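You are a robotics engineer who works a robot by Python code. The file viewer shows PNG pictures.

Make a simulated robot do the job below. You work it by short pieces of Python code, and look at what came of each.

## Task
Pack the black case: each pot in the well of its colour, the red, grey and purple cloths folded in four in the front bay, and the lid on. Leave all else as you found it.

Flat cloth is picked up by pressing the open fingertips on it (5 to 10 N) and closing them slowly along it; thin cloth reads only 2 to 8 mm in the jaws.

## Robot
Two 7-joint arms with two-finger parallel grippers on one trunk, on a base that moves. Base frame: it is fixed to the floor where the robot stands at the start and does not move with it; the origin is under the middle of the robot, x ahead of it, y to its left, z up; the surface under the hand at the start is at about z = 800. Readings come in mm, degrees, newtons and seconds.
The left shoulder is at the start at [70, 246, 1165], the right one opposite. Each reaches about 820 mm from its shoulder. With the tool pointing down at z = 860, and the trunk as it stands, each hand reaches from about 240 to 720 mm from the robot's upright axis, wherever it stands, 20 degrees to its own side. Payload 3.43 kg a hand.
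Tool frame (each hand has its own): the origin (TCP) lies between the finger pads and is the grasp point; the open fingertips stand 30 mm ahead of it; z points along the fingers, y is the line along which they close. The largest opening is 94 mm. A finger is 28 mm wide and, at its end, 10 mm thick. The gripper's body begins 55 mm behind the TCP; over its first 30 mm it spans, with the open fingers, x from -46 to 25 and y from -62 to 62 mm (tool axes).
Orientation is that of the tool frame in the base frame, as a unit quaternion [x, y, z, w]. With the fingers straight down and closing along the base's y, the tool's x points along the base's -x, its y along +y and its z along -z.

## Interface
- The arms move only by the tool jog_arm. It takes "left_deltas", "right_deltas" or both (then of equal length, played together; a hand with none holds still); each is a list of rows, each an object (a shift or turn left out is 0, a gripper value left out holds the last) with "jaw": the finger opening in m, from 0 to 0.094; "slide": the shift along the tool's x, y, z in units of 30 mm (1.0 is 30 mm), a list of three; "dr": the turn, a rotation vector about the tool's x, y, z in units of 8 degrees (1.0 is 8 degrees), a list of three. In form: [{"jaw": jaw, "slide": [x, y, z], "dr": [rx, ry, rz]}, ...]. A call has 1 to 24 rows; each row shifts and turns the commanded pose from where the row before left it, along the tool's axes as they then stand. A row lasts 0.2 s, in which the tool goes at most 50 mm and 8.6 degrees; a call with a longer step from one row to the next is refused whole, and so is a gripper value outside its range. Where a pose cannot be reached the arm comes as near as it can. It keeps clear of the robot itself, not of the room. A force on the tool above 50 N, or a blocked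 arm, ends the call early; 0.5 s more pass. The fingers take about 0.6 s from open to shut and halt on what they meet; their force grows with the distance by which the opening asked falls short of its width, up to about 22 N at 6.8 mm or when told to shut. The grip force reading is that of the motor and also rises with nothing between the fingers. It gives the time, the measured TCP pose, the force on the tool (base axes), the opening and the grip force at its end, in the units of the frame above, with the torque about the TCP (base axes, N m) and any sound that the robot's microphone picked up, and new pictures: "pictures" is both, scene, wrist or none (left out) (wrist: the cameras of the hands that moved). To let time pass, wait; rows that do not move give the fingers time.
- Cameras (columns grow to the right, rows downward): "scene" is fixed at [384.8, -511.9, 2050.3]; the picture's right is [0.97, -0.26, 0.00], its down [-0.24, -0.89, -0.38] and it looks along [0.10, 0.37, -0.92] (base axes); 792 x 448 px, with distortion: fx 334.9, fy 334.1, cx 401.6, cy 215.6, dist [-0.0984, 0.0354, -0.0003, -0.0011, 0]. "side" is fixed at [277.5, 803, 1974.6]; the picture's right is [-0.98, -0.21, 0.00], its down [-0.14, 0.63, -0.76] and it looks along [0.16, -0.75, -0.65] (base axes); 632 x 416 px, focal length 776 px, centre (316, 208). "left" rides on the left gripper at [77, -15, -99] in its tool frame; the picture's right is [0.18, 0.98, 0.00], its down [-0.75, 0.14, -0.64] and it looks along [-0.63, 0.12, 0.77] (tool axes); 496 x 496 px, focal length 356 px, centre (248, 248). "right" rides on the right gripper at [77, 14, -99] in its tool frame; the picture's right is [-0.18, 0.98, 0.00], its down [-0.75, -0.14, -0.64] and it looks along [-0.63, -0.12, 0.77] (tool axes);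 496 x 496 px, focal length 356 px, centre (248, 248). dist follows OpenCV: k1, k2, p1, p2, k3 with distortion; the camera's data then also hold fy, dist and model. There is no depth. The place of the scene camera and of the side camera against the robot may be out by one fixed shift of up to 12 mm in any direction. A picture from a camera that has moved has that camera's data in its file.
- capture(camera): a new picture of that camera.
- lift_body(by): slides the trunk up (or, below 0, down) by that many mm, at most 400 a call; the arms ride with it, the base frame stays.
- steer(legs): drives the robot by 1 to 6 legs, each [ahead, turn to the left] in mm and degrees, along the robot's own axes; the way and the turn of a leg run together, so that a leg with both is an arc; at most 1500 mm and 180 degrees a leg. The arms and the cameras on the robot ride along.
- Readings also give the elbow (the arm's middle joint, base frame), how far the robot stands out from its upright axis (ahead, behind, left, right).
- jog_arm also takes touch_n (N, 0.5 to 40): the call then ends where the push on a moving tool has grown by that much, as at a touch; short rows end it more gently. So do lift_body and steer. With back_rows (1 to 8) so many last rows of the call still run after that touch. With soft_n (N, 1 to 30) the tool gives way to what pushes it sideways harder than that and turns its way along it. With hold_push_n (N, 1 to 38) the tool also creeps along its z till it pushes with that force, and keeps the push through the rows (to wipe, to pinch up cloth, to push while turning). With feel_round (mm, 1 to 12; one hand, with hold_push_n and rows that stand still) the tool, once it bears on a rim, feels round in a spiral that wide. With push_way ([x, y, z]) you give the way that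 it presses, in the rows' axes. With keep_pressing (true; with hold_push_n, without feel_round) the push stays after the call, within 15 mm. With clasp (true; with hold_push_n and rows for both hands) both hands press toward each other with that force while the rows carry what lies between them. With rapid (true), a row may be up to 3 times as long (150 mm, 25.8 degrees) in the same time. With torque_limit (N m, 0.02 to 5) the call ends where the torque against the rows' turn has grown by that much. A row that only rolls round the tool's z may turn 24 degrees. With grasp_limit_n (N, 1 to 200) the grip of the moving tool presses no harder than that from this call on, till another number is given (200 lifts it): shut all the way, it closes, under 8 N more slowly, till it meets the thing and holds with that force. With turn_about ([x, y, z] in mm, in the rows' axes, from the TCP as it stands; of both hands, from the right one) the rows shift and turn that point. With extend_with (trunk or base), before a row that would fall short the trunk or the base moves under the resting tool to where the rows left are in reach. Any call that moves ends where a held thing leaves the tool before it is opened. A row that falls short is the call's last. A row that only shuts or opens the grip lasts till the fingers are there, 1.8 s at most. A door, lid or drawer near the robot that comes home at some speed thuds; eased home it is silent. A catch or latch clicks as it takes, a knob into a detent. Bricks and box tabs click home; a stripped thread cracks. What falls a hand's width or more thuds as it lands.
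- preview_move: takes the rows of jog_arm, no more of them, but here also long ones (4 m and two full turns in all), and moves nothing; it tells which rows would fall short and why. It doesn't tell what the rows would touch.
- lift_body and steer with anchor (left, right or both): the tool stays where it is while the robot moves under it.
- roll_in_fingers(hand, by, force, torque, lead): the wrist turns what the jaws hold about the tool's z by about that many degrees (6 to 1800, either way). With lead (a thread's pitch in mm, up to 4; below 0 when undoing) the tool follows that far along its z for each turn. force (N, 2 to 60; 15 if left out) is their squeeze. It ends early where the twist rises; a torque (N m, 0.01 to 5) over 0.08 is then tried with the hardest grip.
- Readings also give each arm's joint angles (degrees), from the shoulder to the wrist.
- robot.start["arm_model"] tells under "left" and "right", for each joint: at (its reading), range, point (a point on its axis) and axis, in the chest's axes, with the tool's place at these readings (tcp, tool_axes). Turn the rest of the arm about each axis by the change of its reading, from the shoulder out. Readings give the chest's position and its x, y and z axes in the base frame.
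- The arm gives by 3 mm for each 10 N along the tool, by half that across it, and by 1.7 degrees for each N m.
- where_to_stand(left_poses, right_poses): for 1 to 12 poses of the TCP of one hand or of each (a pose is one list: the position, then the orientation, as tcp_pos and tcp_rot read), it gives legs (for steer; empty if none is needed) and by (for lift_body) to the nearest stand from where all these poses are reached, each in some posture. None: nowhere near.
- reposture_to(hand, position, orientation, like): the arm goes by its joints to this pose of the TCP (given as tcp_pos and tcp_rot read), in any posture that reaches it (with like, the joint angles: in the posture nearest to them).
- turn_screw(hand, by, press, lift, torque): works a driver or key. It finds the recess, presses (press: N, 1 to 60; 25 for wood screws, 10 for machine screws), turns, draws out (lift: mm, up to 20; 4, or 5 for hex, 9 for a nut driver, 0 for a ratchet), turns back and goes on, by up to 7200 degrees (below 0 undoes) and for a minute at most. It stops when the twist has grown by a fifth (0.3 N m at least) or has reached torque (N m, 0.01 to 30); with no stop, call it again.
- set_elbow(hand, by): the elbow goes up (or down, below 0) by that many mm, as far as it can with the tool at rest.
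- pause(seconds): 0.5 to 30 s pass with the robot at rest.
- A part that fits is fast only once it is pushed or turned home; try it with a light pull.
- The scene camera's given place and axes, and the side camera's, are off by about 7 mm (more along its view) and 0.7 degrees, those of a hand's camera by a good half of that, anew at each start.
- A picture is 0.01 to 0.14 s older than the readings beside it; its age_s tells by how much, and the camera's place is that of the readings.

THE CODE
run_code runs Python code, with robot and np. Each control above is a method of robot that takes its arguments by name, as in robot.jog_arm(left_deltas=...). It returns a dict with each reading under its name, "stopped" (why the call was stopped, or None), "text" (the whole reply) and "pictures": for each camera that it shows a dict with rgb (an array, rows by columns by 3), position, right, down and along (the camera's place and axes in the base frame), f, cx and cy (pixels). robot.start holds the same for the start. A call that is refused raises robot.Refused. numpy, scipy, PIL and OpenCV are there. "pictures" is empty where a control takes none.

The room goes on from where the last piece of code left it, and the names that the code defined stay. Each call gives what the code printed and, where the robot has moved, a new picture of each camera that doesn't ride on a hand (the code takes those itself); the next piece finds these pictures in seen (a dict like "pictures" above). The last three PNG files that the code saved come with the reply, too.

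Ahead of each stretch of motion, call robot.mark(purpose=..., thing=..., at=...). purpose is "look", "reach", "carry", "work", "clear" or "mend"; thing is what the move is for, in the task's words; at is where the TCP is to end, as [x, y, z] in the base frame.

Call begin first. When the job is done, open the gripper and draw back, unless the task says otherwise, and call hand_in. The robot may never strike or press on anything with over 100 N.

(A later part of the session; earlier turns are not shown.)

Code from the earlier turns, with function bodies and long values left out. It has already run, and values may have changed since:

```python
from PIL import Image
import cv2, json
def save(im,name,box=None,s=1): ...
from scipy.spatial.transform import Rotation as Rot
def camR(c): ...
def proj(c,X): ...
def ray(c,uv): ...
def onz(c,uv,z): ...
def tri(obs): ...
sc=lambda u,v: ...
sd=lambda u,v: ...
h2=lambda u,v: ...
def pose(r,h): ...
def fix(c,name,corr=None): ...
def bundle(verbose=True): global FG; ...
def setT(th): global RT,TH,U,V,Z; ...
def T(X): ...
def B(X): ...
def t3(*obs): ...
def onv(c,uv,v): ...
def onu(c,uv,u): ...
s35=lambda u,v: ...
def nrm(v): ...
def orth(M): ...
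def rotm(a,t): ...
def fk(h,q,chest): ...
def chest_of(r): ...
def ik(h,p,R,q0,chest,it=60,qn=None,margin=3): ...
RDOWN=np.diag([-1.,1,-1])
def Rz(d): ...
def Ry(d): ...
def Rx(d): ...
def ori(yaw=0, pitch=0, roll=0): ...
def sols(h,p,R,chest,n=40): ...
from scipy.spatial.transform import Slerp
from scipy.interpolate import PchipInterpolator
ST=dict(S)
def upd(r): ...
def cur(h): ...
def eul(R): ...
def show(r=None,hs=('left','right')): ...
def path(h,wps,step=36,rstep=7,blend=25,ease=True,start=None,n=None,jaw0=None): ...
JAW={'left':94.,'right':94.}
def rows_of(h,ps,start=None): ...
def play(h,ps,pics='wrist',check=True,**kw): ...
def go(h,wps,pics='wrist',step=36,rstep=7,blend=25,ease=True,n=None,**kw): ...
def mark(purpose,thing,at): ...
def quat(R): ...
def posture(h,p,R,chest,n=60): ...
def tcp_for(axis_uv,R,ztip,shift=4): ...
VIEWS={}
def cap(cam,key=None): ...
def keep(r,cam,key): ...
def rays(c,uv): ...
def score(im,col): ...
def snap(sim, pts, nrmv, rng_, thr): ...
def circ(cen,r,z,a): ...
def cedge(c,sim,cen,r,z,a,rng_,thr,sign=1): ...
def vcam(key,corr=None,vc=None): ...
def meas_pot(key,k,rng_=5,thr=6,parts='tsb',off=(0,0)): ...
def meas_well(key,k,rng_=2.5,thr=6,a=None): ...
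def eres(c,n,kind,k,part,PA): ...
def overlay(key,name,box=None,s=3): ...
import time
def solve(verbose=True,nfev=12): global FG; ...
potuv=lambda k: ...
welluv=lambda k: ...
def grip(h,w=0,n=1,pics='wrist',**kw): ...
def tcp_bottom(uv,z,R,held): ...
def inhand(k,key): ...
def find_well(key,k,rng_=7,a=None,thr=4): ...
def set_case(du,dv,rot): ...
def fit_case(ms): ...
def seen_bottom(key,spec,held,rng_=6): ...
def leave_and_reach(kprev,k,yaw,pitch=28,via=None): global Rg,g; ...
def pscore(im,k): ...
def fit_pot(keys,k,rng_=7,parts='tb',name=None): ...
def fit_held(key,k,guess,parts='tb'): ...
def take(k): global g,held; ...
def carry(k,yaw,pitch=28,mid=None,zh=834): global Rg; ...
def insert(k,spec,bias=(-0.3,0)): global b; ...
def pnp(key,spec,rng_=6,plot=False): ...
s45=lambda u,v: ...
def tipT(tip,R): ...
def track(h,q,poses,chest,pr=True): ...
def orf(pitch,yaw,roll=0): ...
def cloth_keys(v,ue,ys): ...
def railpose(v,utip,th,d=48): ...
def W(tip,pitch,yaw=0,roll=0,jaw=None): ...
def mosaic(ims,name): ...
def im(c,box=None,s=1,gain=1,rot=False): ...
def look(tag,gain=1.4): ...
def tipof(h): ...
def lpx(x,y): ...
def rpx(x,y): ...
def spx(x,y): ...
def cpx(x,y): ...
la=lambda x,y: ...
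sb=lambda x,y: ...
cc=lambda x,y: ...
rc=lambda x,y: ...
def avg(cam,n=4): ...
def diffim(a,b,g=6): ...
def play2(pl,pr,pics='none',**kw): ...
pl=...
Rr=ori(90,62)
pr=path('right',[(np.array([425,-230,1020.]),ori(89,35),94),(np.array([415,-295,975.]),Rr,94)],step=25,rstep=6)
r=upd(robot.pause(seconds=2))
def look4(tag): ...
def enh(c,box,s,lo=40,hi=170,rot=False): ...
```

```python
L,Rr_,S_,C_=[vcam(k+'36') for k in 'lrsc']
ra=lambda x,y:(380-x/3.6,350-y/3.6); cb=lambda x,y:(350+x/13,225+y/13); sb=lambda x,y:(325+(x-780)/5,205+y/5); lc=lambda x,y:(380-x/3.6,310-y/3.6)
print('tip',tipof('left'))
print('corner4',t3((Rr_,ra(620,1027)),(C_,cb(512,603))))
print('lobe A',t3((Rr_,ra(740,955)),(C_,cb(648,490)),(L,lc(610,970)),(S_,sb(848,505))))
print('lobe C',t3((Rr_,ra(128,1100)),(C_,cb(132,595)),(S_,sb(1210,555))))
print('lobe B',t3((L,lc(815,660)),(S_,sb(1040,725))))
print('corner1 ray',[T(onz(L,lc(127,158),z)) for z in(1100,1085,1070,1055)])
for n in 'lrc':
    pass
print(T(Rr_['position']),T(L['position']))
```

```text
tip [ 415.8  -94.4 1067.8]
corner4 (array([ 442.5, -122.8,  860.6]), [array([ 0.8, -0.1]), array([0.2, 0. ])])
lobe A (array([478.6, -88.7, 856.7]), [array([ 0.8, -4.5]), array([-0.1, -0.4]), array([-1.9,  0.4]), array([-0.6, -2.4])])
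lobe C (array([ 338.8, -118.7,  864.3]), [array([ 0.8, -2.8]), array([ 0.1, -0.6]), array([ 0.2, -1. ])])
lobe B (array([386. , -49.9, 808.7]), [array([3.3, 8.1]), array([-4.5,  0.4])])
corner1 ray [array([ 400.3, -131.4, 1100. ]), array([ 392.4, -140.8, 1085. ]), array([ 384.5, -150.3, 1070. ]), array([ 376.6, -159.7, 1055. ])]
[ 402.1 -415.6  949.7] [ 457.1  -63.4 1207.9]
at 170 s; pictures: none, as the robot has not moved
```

```python
Rr=ori(60,63);zt=T(Rr[:,2]);yt=T(Rr[:,1])
hem=np.array([440.5,-123.5,889.])
tipg=hem+zt*34-yt*5
pre=hem-zt*22-yt*5
mark('mend','grey cloth',tipT(tipg,Rr))
ps=path('right',[(tipT(pre-zt*25+[6,-10,0],Rr),Rr,44),(tipT(pre,Rr),Rr,36)],step=24,rstep=6,blend=15)
out,w=track('right',np.array(ST['right_joint angles']),[(p,R) for p,R,j in ps],chest_of(ST),False);print(w,out[-1],max(o[0][3] for o in out))
r=play('right',ps,pics='none');show(r,['right'])
look4('37')
mosaic([enh(VIEWS['r37'],(60,0,440,340),2.4,20,200,True),enh(VIEWS['l37'],(150,0,440,310),2.4,30,230,True)],'a.png')
mosaic([enh(VIEWS['c37'],(350,225,410,295),11,30,200),enh(VIEWS['s37'],(315,205,435,365),4.8,20,180)],'b.png')
```

```text
0.04464825936280971 (array([129.5, 102.5,  35.6, 128.6, -65.8, -28.2, -30.3]), np.float64(0.002801757047105568), array([  84.3, -528.3, 1047.9]), array([ 337. , -312.8,  998.9])) 128.78017104956834
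t 172.1 stopped: None {}
right tcp [ 421.9 -165.8  912.7] z [0.45, 0.77, -0.45] y [-0.86, 0.5, -0.0] gap 37.2 gf 0.2 F [ 0.2 -0.3  0.3] q [128.0, 102.1, 36.8, 128.8, -65.9, -27.4, -30.5] elb [  85.1 -528.4 1050. ] chest z 1095.6
at 173 s; pictures: scene, side, a.png, b.png
```

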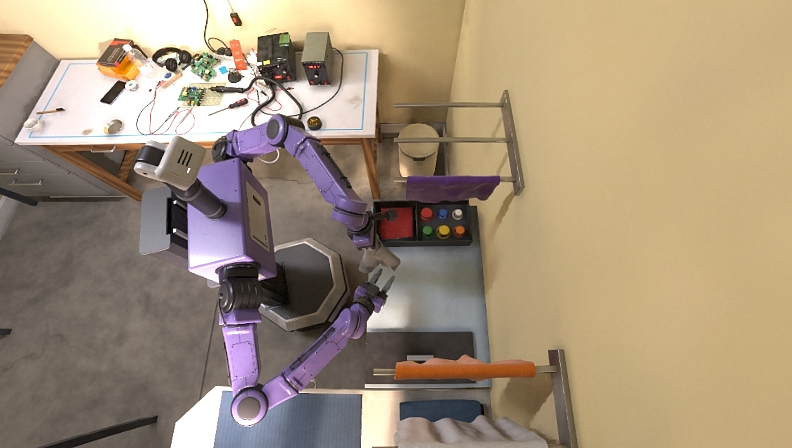

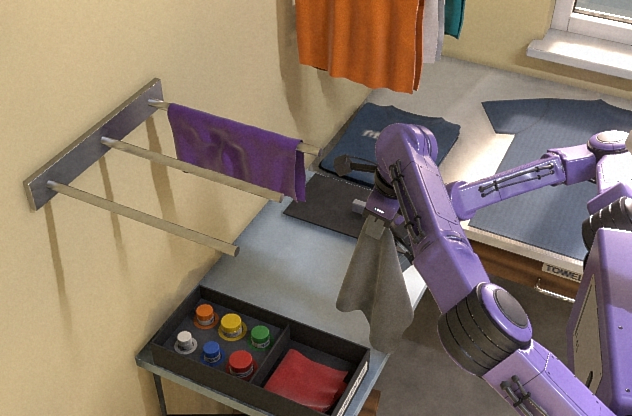

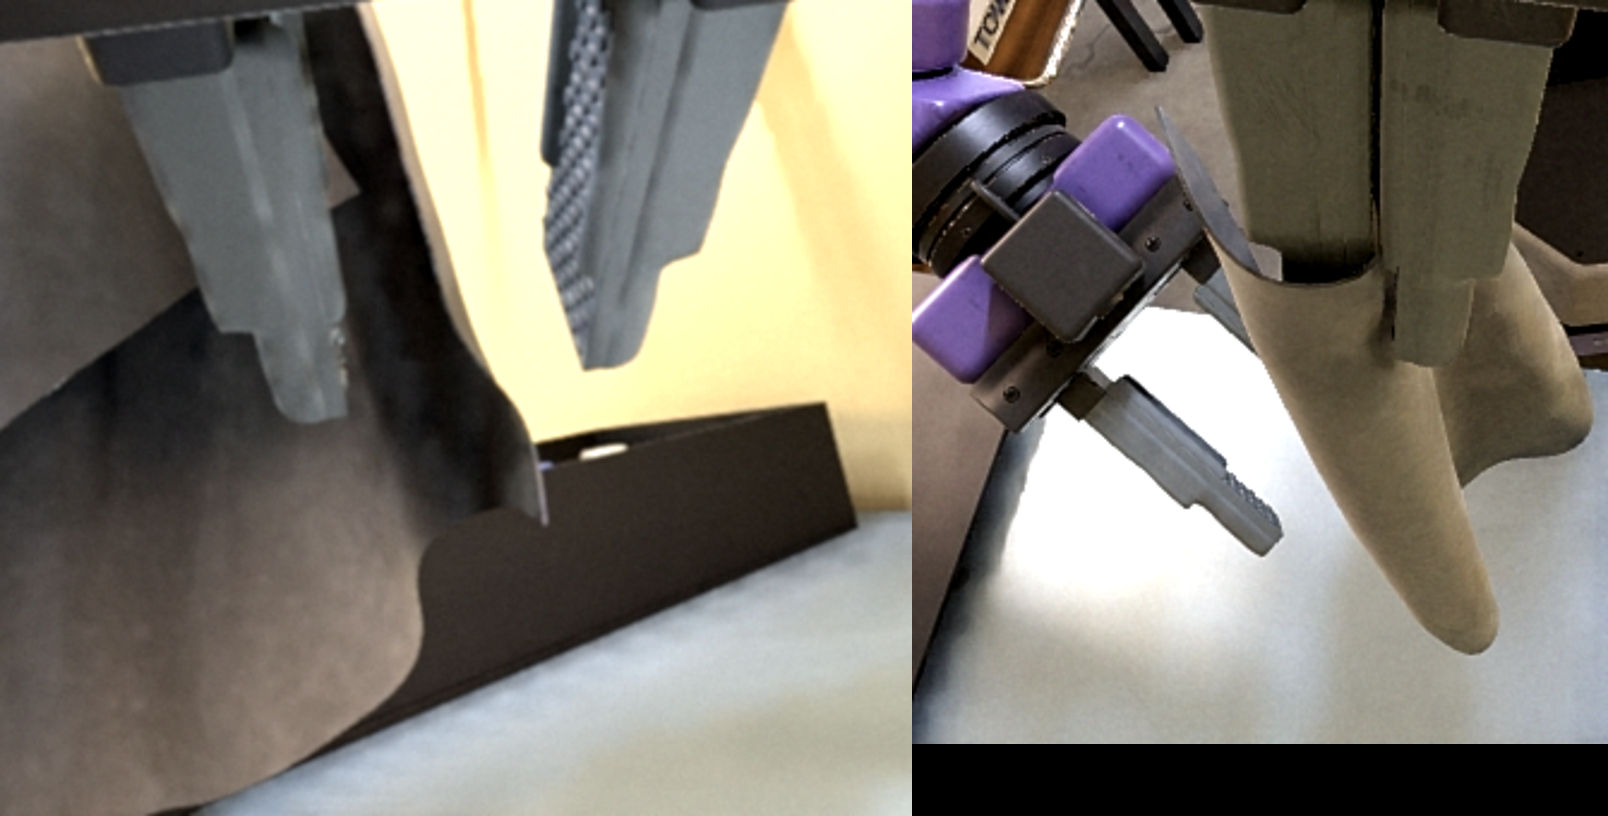

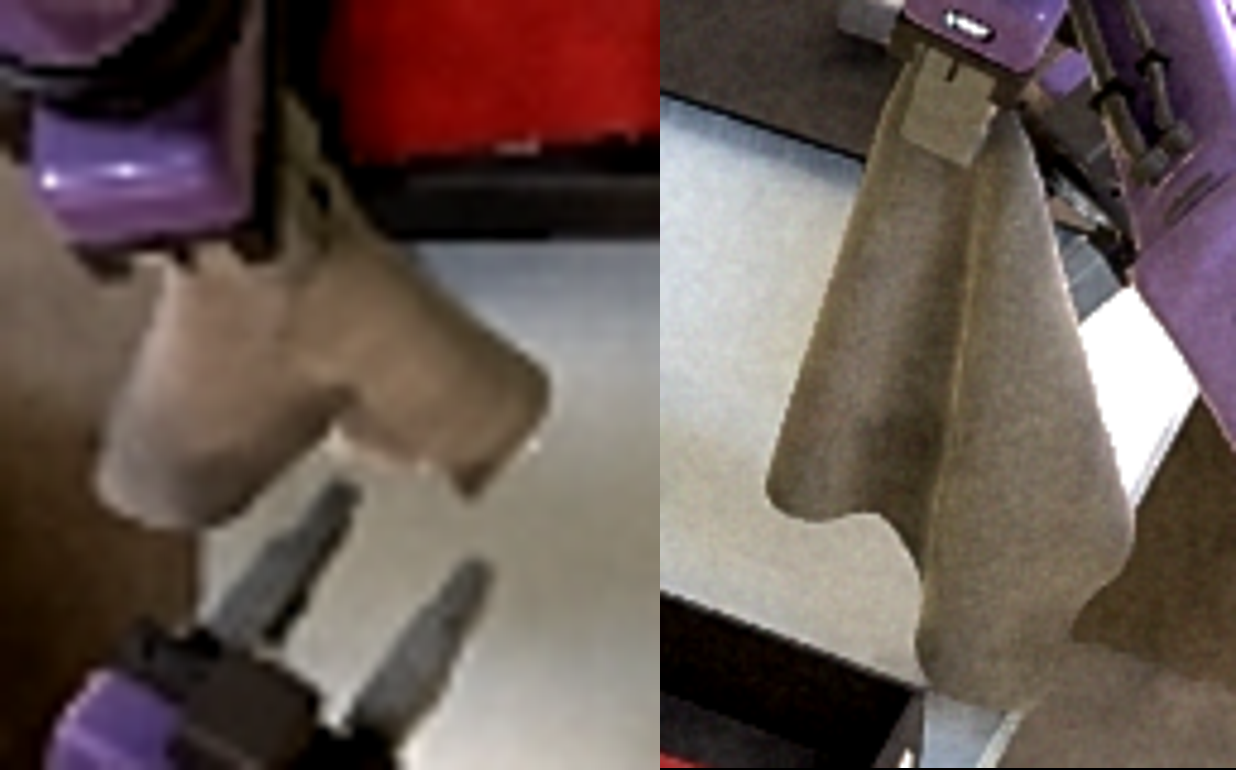

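```python
print('corner4',t3((vcam('r37'),(440-547/2.4,340-525/2.4)),(vcam('c37'),(350+470/11,225+497/11)),(vcam('r36'),ra(620,1027))))
tipg=hem+zt*37-yt*4+[0,0,3]
r=go('right',[(tipT(tipg,Rr),Rr,30)],step=14,pics='right');keep(r,'right','r38a')
r=grip('right',0,pics='none');show(r,['right'])
look4('38')
mosaic([enh(VIEWS['r38a'],(120,0,380,340),2.4,10,180,True),enh(VIEWS['r38'],(120,0,380,340),2.4,10,180,True)],'a.png')
mosaic([enh(VIEWS['c38'],(350,225,410,295),11,30,200),enh(VIEWS['l38'],(150,0,440,310),2.4,30,230,True)],'b.png')
```

```text
corner4 (array([ 452.1, -123.6,  861.3]), [array([19.9, -2.7]), array([-0.5,  1.4]), array([-11.2,   3.1])])
Traceback (most recent call last):
  File "code60", line 4, in <module>
    r=go('right',[(tipT(tipg,Rr),Rr,30)],step=14,pics='right');keep(r,'right','r38a')
  File "code8", line 61, in go
    return play(h,path(h,wps,step,rstep,blend,ease,n=n),pics,**kw)
  File "code8", line 56, in play
    r=upd(robot.jog_arm(**{h+'_deltas':part},pictures=pics,**kw))
          ~~~~~~~~~~~~~^^^^^^^^^^^^^^^^^^^^^^^^^^^^^^^^^^^^^^^^^
Refused: pictures must be both, scene, wrist or none
at 176 s; pictures: scene, side
```

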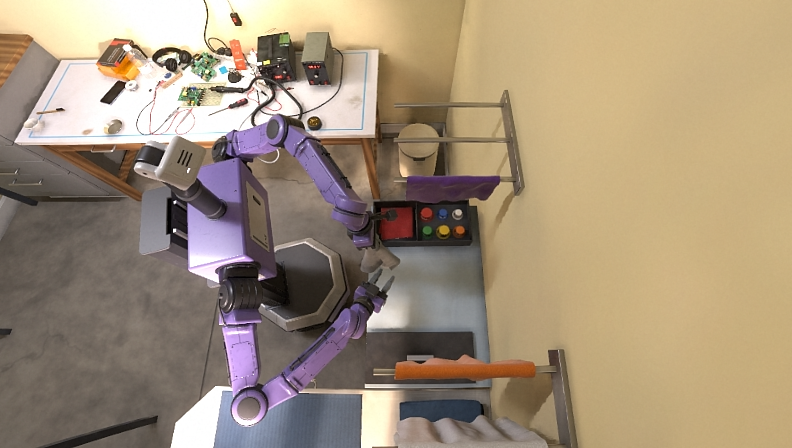

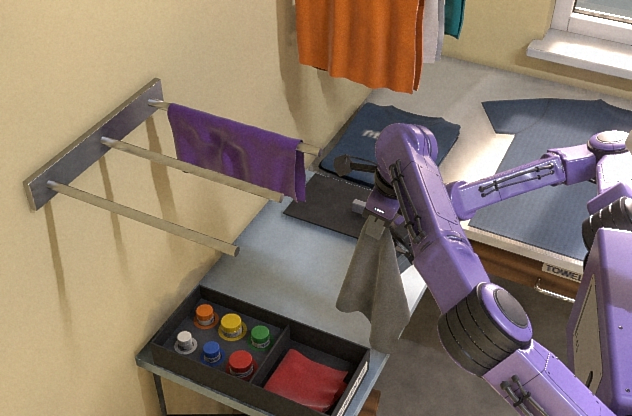

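```python
fr=[]
for i in range(8):
    fr.append(cap('right'));time.sleep(0.05)
mosaic([enh(f,(150,90,330,240),2.1,10,180,True) for f in fr[:4]],'a.png')
mosaic([enh(f,(150,90,330,240),2.1,10,180,True) for f in fr[4:]],'b.png')
```

```text
at 181 s; pictures: a.png, b.png
```

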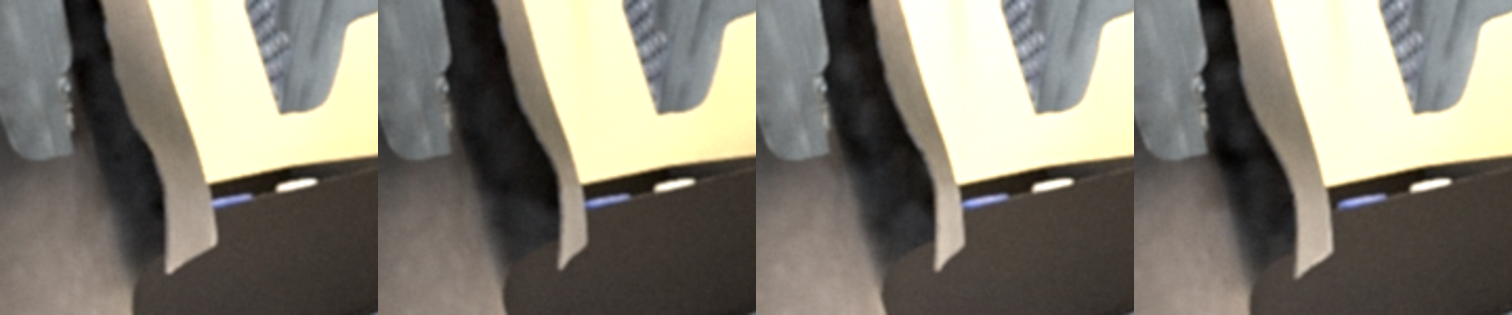

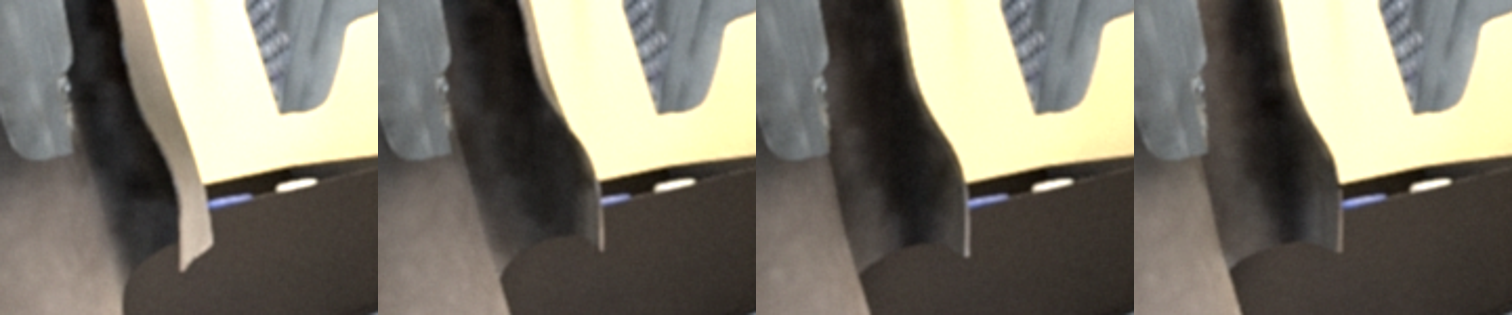

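```python
tipg=hem+zt*38-yt*7+[0,0,3]
r=go('right',[(tipT(tipg,Rr),Rr,36)],step=16);keep(r,'right','r38a')
r=grip('right',0,pics='none');show(r,['right'])
look4('38')
mosaic([enh(VIEWS['r38a'],(120,0,380,340),2.4,10,180,True),enh(VIEWS['r38'],(120,0,380,340),2.4,10,180,True)],'a.png')
mosaic([enh(VIEWS['c38'],(350,225,410,295),11,30,200),enh(VIEWS['l38'],(150,0,440,310),2.4,30,230,True)],'b.png')
```

```text
t 187.4 stopped: None {}
right tcp [ 450.3 -121.   889. ] z [0.44, 0.77, -0.46] y [-0.87, 0.5, 0.0] gap 6.0 gf 22.2 F [ 0.8 -1.1  0.8] q [122.0, 80.8, 34.7, 122.4, -55.3, -7.3, -41.7] elb [ 167.4 -503.2 1108. ] chest z 1095.6
at 188 s; pictures: scene, side, a.png, b.png
```

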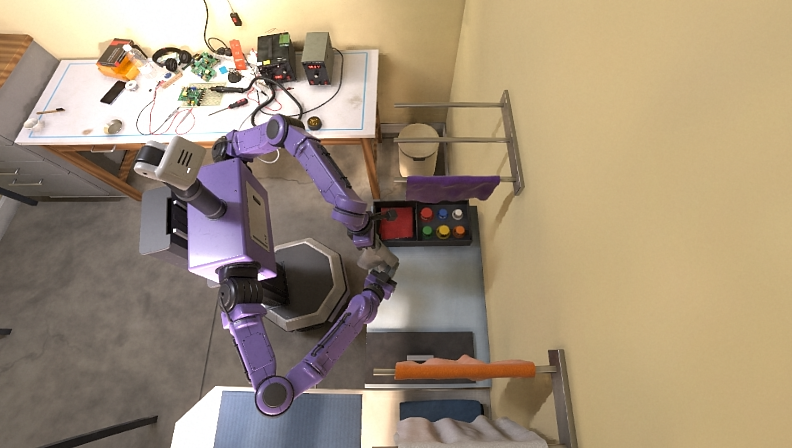

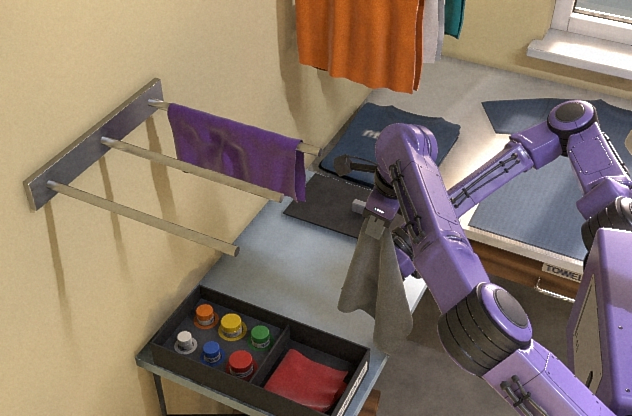

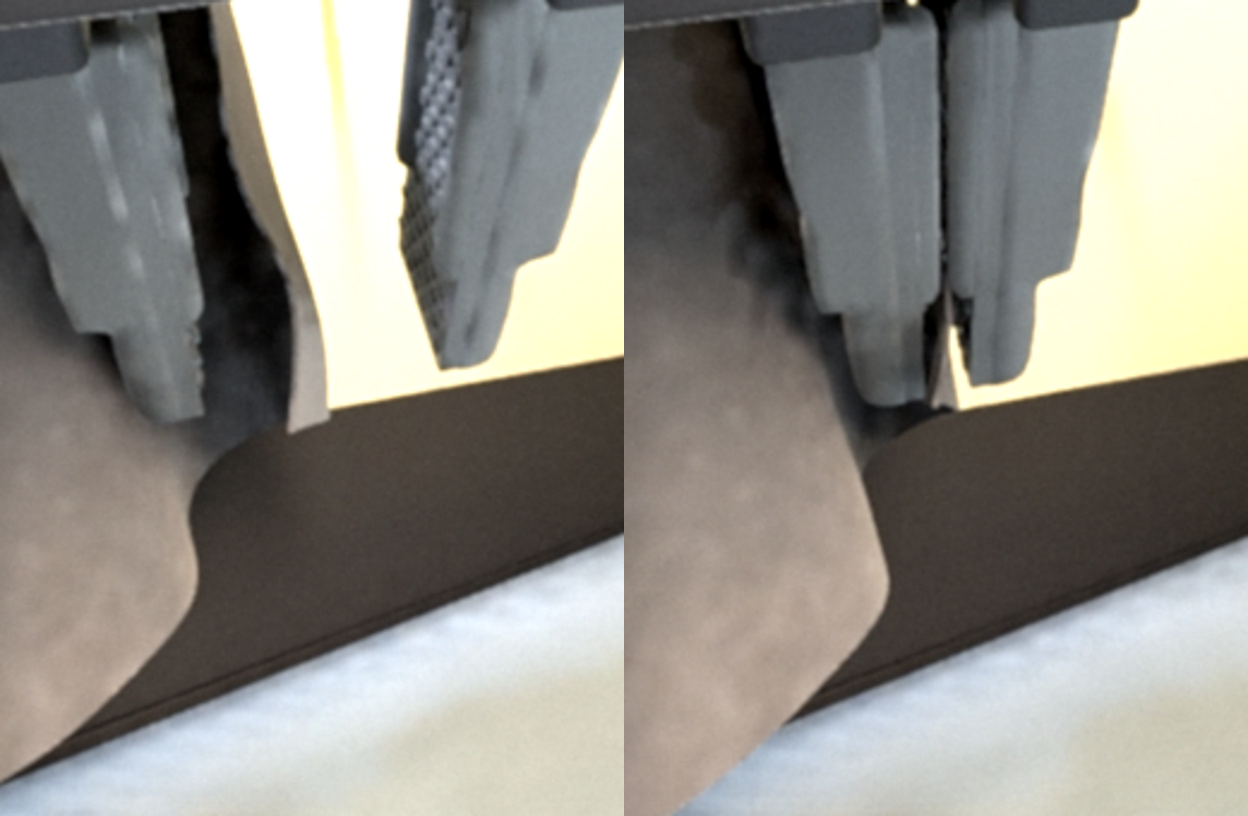

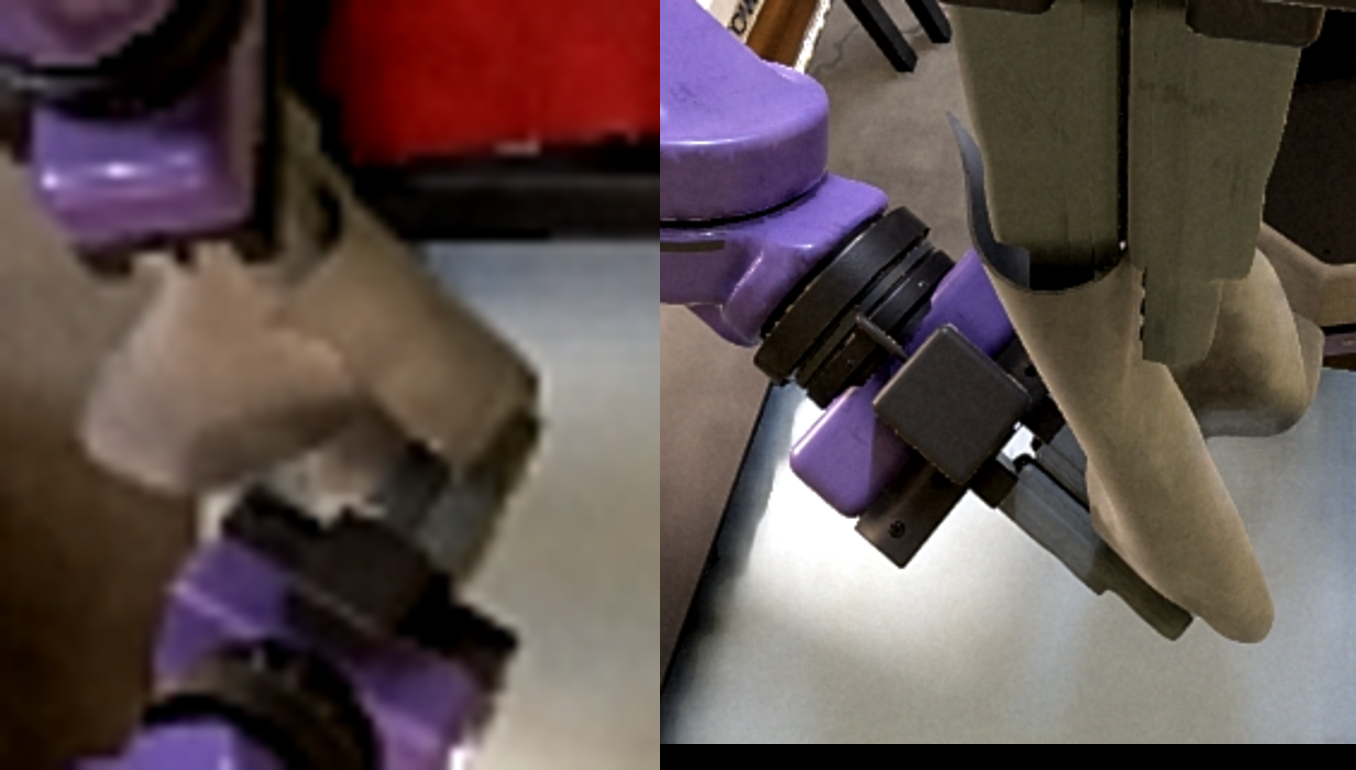

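```python
def padT(P_,R): return np.array(P_,float)-10*T(R[:,2])   # TCP for a given start of the pads (20 mm behind the tip)
def padof(h): p,R=cur(h);return p+10*T(R[:,2])
def oL(pitch,az,spin):
    # fingers pitched forward, turned by az about the vertical; spin 180 = camera on top, 90 = camera to the right
    return RT@Rz(az)@Ry(-pitch)@Rz(spin)@RDOWN
def oR(pitch,roll): return RT@Rx(roll)@Ry(-pitch)@Rz(180)@RDOWN
def sync(keys,ns):
    """keys: (PL,RL,PR,RR); ns rows for each leg"""
    k0=(padof('left'),cur('left')[1],padof('right'),cur('right')[1]);ks=[k0]+keys
    s=np.r_[0,np.cumsum(ns)];ts=np.arange(1,s[-1]+1);out=[]
    for h,i in(('left',0),('right',2)):
        f=PchipInterpolator(s,np.array([k[i] for k in ks],float));sl=Slerp(s,Rot.from_matrix([k[i+1] for k in ks]))
        out.append([(padT(f(t),sl(t).as_matrix()),sl(t).as_matrix(),JAW[h]) for t in ts])
    return out
def check2(pl,pr,every=3):
    d=[np.linalg.norm(a[0]+10*T(a[1][:,2])-b[0]-10*T(b[1][:,2])) for a,b in zip(pl,pr)];print('pad distance',np.round(d).astype(int))
    for h,ps in(('left',pl),('right',pr)):
        rows=rows_of(h,ps);print(h,'max step %.0f mm %.1f deg'%(30*max(np.linalg.norm(r['slide']) for r in rows),8*max(np.linalg.norm(r['dr']) for r in rows)))
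        out,w=track(h,np.array(ST[h+'_joint angles']),[(p,R) for p,R,j in ps],chest_of(ST),False)
        for o in out[::every]+out[-1:]: print('   ',o[0].round().astype(int),'%.1f'%o[1],'elb',o[2].round(),'wr',o[3].round())
print(padof('left'),padof('right'),np.linalg.norm(padof('left')-padof('right')))
R0=cur('right')[1];R1=oR(22,0);sl=Slerp([0,1],Rot.from_matrix([R0,R1]));print(np.degrees(Rot.from_matrix(R0.T@R1).magnitude()),[ (T(sl(t).as_matrix()[:,2]).round(1),T(sl(t).as_matrix()[:,0]).round(1)) for t in(0,.33,.66,1)])
L0=cur('left')[1];L1=oL(55,-22,196);sll=Slerp([0,1],Rot.from_matrix([L0,L1]));print(T(L1[:,0]),T(L1[:,1]),T(L1[:,2]))
keys=[((392,-108,1080),sll(.3).as_matrix(),(492,-135,918),sl(.3).as_matrix()),
      ((355,-140,1062),sll(.65).as_matrix(),(535,-158,1005),sl(.65).as_matrix()),
      ((324,-185,1030),L1,(522,-185,1075),R1)]
pl,pr=sync(keys,[7,8,8]);check2(pl,pr)
print(robot.preview_move(left_deltas=rows_of('left',pl),right_deltas=rows_of('right',pr))['text'])
```

```text
[ 411.1  -91.5 1087.1] [ 454.8 -113.3  884.4] 208.44798339300155
136.88073092613712 [(array([ 0.4,  0.8, -0.5]), array([-0.2, -0.4, -0.9])), (array([ 0.2,  0.7, -0.7]), array([ 0.3, -0.8, -0.6])), (array([ 0.2,  0.3, -0.9]), array([ 0.8, -0.6, -0.1])), (array([ 0.4, -0. , -0.9]), array([ 0.9, -0. ,  0.4]))]
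[0.6 0.  0.8] [-0.2 -1.   0.2] [ 0.8 -0.3 -0.6]
pad distance [207 205 203 200 197 195 192 190 188 186 186 186 188 189 190 190 191 193 195 197 199 201 203]
left max step 9 mm 1.8 deg
    [125 -12  80  62  92  91  32] 0.0 elb [ 156.  203. 1249.] wr [ 356.  -65. 1277.]
    [125  -9  81  70  89  85  40] 0.0 elb [ 153.  216. 1255.] wr [ 332.  -67. 1269.]
    [126  -7  81  77  86  79  48] 0.0 elb [ 150.  226. 1260.] wr [ 308.  -71. 1258.]
    [127  -6  81  84  81  74  56] 0.0 elb [ 147.  231. 1265.] wr [ 280.  -76. 1243.]
    [129  -6  81  91  76  69  66] 0.0 elb [ 142.  230. 1271.] wr [ 251.  -84. 1226.]
    [131  -7  80  95  69  66  76] 0.0 elb [ 138.  223. 1277.] wr [ 225.  -94. 1205.]
    [132 -10  79  99  61  64  86] 0.0 elb [ 135.  209. 1280.] wr [ 201. -105. 1182.]
    [134 -14  78 101  53  64  96] 0.0 elb [ 131.  189. 1280.] wr [ 179. -119. 1154.]
    [134 -15  77 101  50  64  99] 0.0 elb [ 130.  181. 1280.] wr [ 172. -124. 1145.]
right max step 14 mm 6.0 deg
    [119  81  39 120 -52 -13 -46] 0.0 elb [ 169. -503. 1108.] wr [ 378. -271.  985.]
    [120  77  45 114 -47 -29 -54] 0.0 elb [ 182. -495. 1119.] wr [ 414. -274. 1019.]
    [122  73  48 108 -44 -44 -61] 0.0 elb [ 198. -482. 1135.] wr [ 446. -269. 1059.]
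    [124  67  50 101 -41 -58 -67] 0.0 elb [ 216. -464. 1157.] wr [ 475. -257. 1107.]
    [127  60  53  95 -39 -71 -74] 0.0 elb [ 230. -442. 1181.] wr [ 496. -240. 1159.]
    [131  56  54  92 -41 -81 -81] 0.0 elb [ 233. -429. 1200.] wr [ 496. -221. 1202.]
    [134  54  55  93 -44 -88 -89] 0.0 elb [ 230. -423. 1214.] wr [ 483. -203. 1233.]
    [138  54  55  97 -49 -94 -96] 0.0 elb [ 222. -425. 1224.] wr [ 458. -189. 1255.]
    [139  55  55  99 -51 -96 -99] 0.0 elb [ 218. -428. 1225.] wr [ 447. -185. 1260.]
every row is in reach
at 192 s; pictures: scene, side
```

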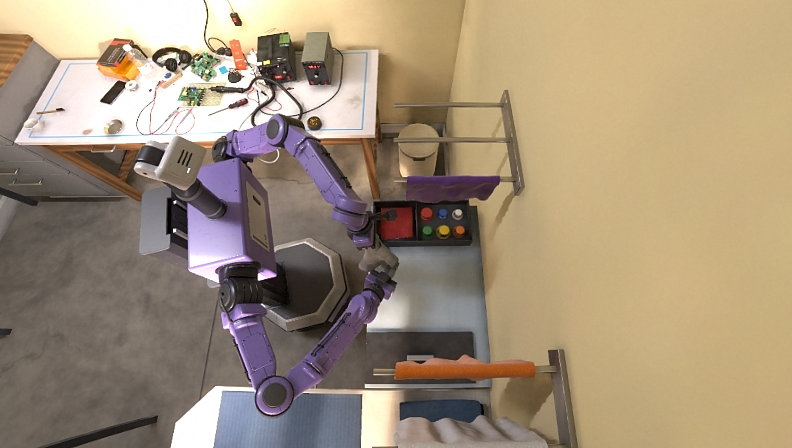

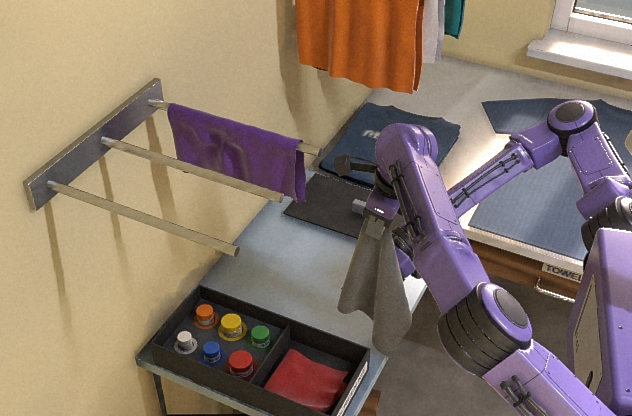

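```python
mark('mend','grey cloth',pr[-1][0])
r=play2(pl,pr);show(r)
look4('39')
def view4(tag,sbox=(230,150,470,350),cbox=(330,225,450,335)):
    mosaic([im(VIEWS['l'+tag],(0,0,496,350),1.6,1.1,True),im(VIEWS['r'+tag],(0,0,496,350),1.6,1.1,True)],'a.png')
    mosaic([im(VIEWS['s'+tag],sbox,3.6,1.1),im(VIEWS['c'+tag],cbox,6.5,1.1)],'b.png')
view4('39')
```

```text
t 197.1 stopped: None {}
left tcp [ 317.  -183.  1035.2] z [0.76, -0.31, -0.57] y [-0.21, -0.95, 0.23] gap 5.8 gf 22.0 F [0.9 2.2 0.6] q [134.1, -15.4, 77.2, 100.8, 49.8, 63.9, 99.9] elb [ 129.3  179.8 1280. ] chest z 1095.9
right tcp [ 518.1 -185.1 1083.9] z [0.37, -0.0, -0.93] y [0.0, -1.0, 0.0] gap 6.0 gf 22.7 F [3.  1.2 6.4] q [140.2, 54.6, 53.9, 99.6, -51.2, -95.0, -99.4] elb [ 217.1 -427.4 1229. ] chest z 1095.9
at 198 s; pictures: scene, side, a.png, b.png
```

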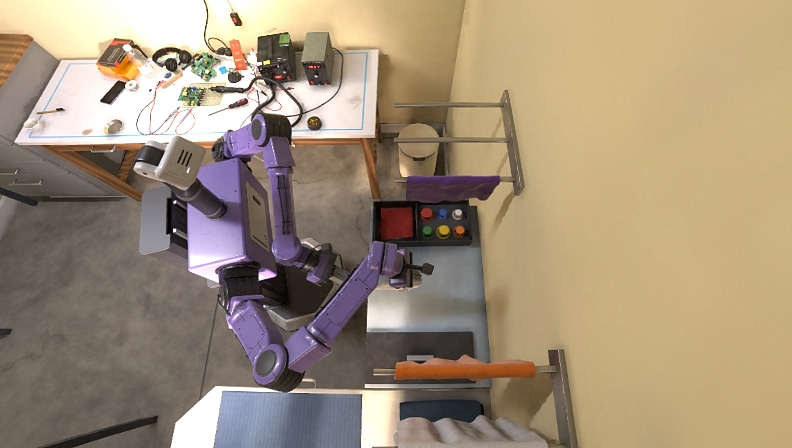

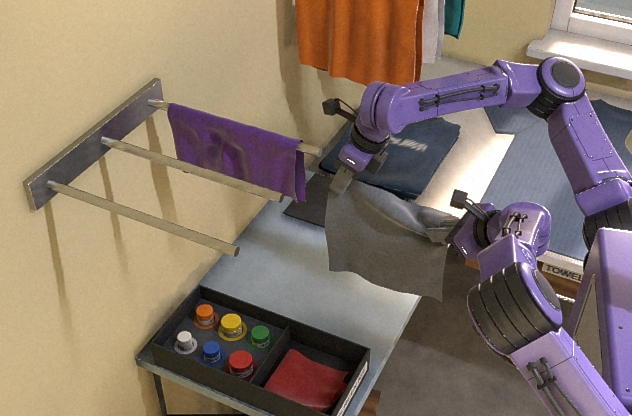

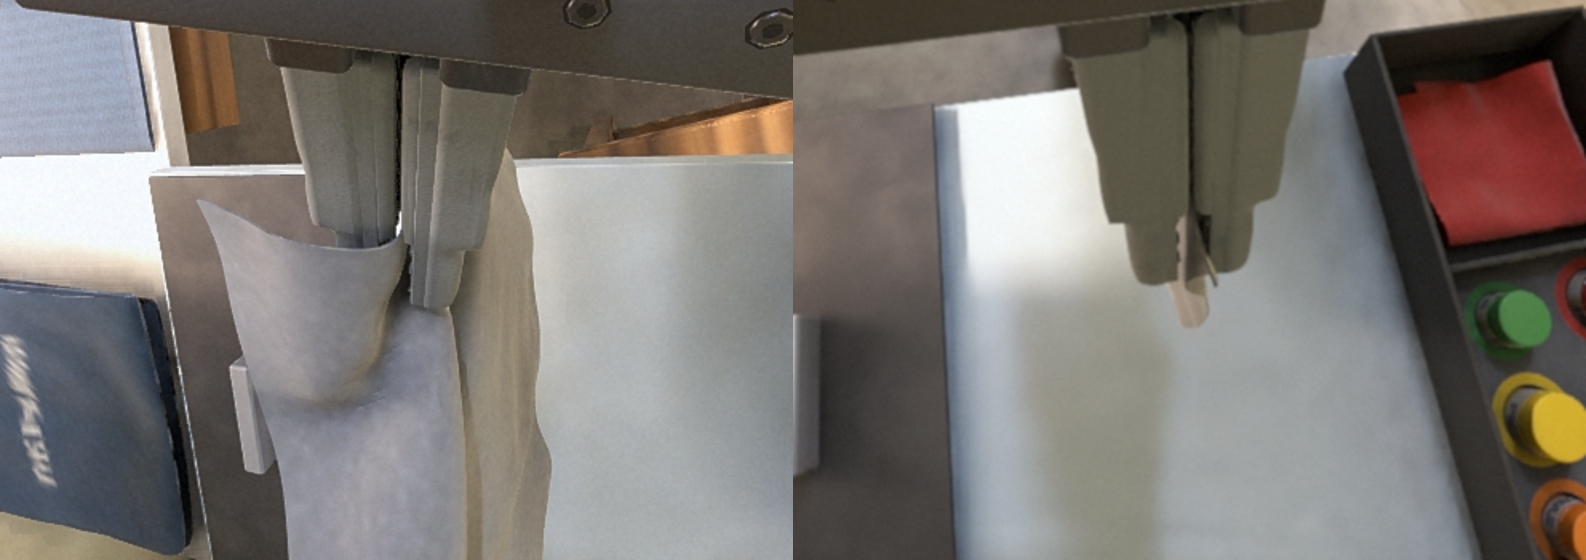

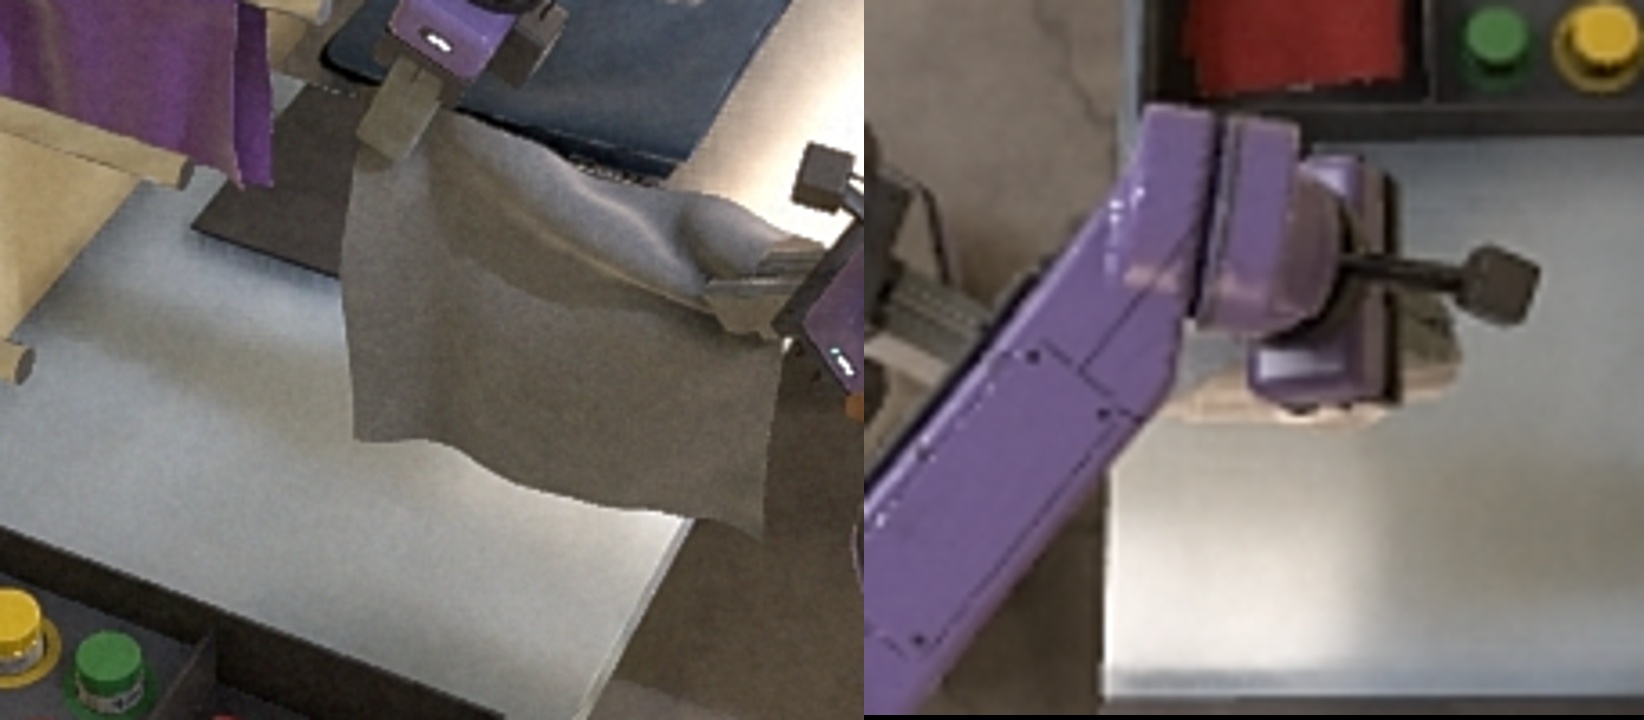

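```python
S_=vcam('s39');sx=lambda x,y:(230+x/3.6,150+y/3.6)
for uv in[(355,440),(762,538),(560,495),(357,150),(782,340),(825,248)]: print(uv,onv(S_,sx(*uv),-185))
print('corner1',t3((S_,sx(825,248)),(vcam('l39'),(496-198/1.6,350-199/1.6))))
vT=-200
def K(dv,h,ang,Lspin=196,Rroll=0,Lp=55,Laz=-22,off=45,du=198):
    PL=np.array([324,vT+dv,802+h]);a=np.radians(ang)
    return (PL,oL(Lp,Laz,Lspin),PL+[du,off*np.sin(a),off*np.cos(a)],oR(22,Rroll))
keys=[K(0,190,0),K(28,176,8,Rroll=-4),K(80,150,25,Laz=-14,Lspin=198,Rroll=-12),K(128,108,40,Laz=-6,Lspin=200,Rroll=-20),K(152,78,45,Laz=-2,Lspin=200,Rroll=-22)]
pl,pr=sync(keys,[5,4,5,5,5]);check2(pl,pr,5)
print(robot.preview_move(left_deltas=rows_of('left',pl),right_deltas=rows_of('right',pr))['text'])
```

```text
(355, 440) [ 544.8 -185.   826.6]
(762, 538) [ 300.7 -185.   862.4]
(560, 495) [ 417.5 -185.   840.8]
(357, 150) [ 547.6 -185.  1042.4]
(782, 340) [ 306.8 -185.  1006.6]
(825, 248) [ 292.8 -185.  1074.4]
corner1 (array([ 317.5, -259.5, 1012.5]), [array([-4. , -2.4]), array([-1.6, 17.7])])
pad distance [203 203 203 203 203 203 203 203 203 203 203 203 203 203 203 203 203 203 203 203 203 203 203 203]
left max step 14 mm 1.9 deg
    [133 -17  77 100  49  64 101] 0.0 elb [ 132.  171. 1275.] wr [ 172. -131. 1135.]
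    [129 -20  75  99  43  65 103] 0.1 elb [ 144.  162. 1255.] wr [ 172. -136. 1103.]
    [129 -15  71 107  38  68 110] 0.0 elb [ 147.  186. 1259.] wr [ 169. -100. 1084.]
    [128 -13  66 113  33  74 120] 0.0 elb [ 150.  196. 1257.] wr [ 163.  -68. 1051.]
    [126 -14  60 116  28  78 129] 0.0 elb [ 158.  194. 1244.] wr [ 161.  -47. 1011.]
    [124 -16  58 116  27  80 131] 0.0 elb [ 162.  190. 1237.] wr [160. -42. 995.]
right max step 17 mm 1.6 deg
    [ 140   56   53  101  -53  -94 -100] 0.0 elb [ 215. -434. 1223.] wr [ 447. -192. 1251.]
    [138  58  52 103 -58 -91 -99] 0.0 elb [ 218. -438. 1212.] wr [ 447. -193. 1218.]
    [134  45  52 101 -58 -90 -92] 0.0 elb [ 247. -385. 1235.] wr [ 447. -118. 1196.]
    [127  28  51  93 -57 -91 -85] 0.0 elb [ 278. -303. 1241.] wr [ 447.  -27. 1153.]
    [120  16  50  85 -57 -92 -82] 0.0 elb [ 295. -238. 1222.] wr [ 447.   36. 1103.]
    [117  12  50  82 -57 -92 -81] 0.0 elb [ 299. -219. 1211.] wr [ 447.   53. 1084.]
every row is in reach
at 201 s; pictures: scene, side
```

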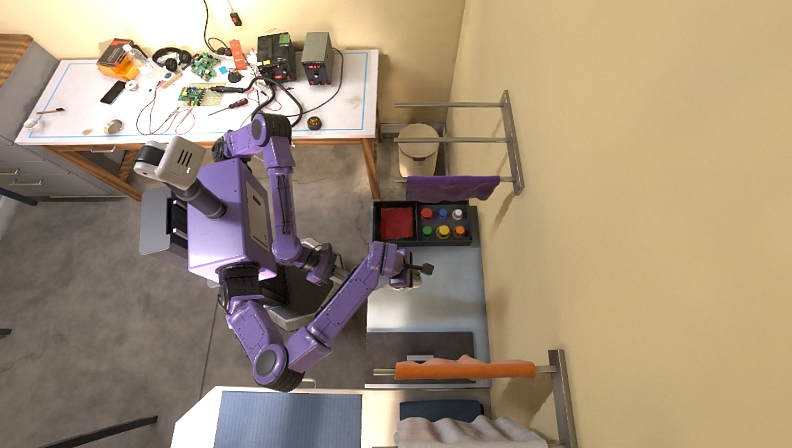

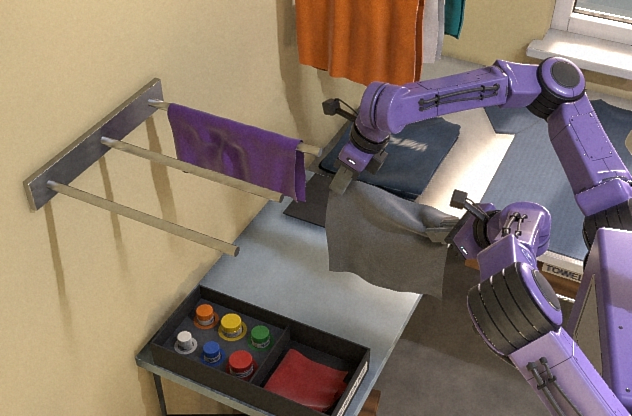

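```python
look4('40')
S_,L,Rr_,C_=[vcam(k+'40') for k in 'slrc']
def drawpts(key,pts,box,s,gain=1.1):
    c=vcam(key);i=np.array(im(VIEWS[key],box,s,gain))
    for p in pts:
        q=(proj(c,B(p))[0]-box[:2])*s;cv2.circle(i,(int(q[0]),int(q[1])),4,(0,255,255),1)
    return Image.fromarray(i)
pts=[padof('left'),tipof('left'),padof('right'),tipof('right')]
for h in('left','right'):
    p,R=cur(h)
    for a in(14,-14): pts.append(tipof(h)+a*T(R[:,0])-13*T(R[:,1]))
pts+=[(362,v_,800) for v_ in(-250,-200,-150,-100)]
drawpts('s40',pts,(310,160,470,320),6).save('a.png')
mosaic([drawpts('c40',pts,(320,255,435,305),8),im(VIEWS['r40'],(200,100,300,220),4,1.1,True)],'b.png')
im(VIEWS['l40'],(120,0,400,300),3,1.1,True).save('c.png')
```

```text
at 205 s; pictures: a.png, b.png, c.png
```

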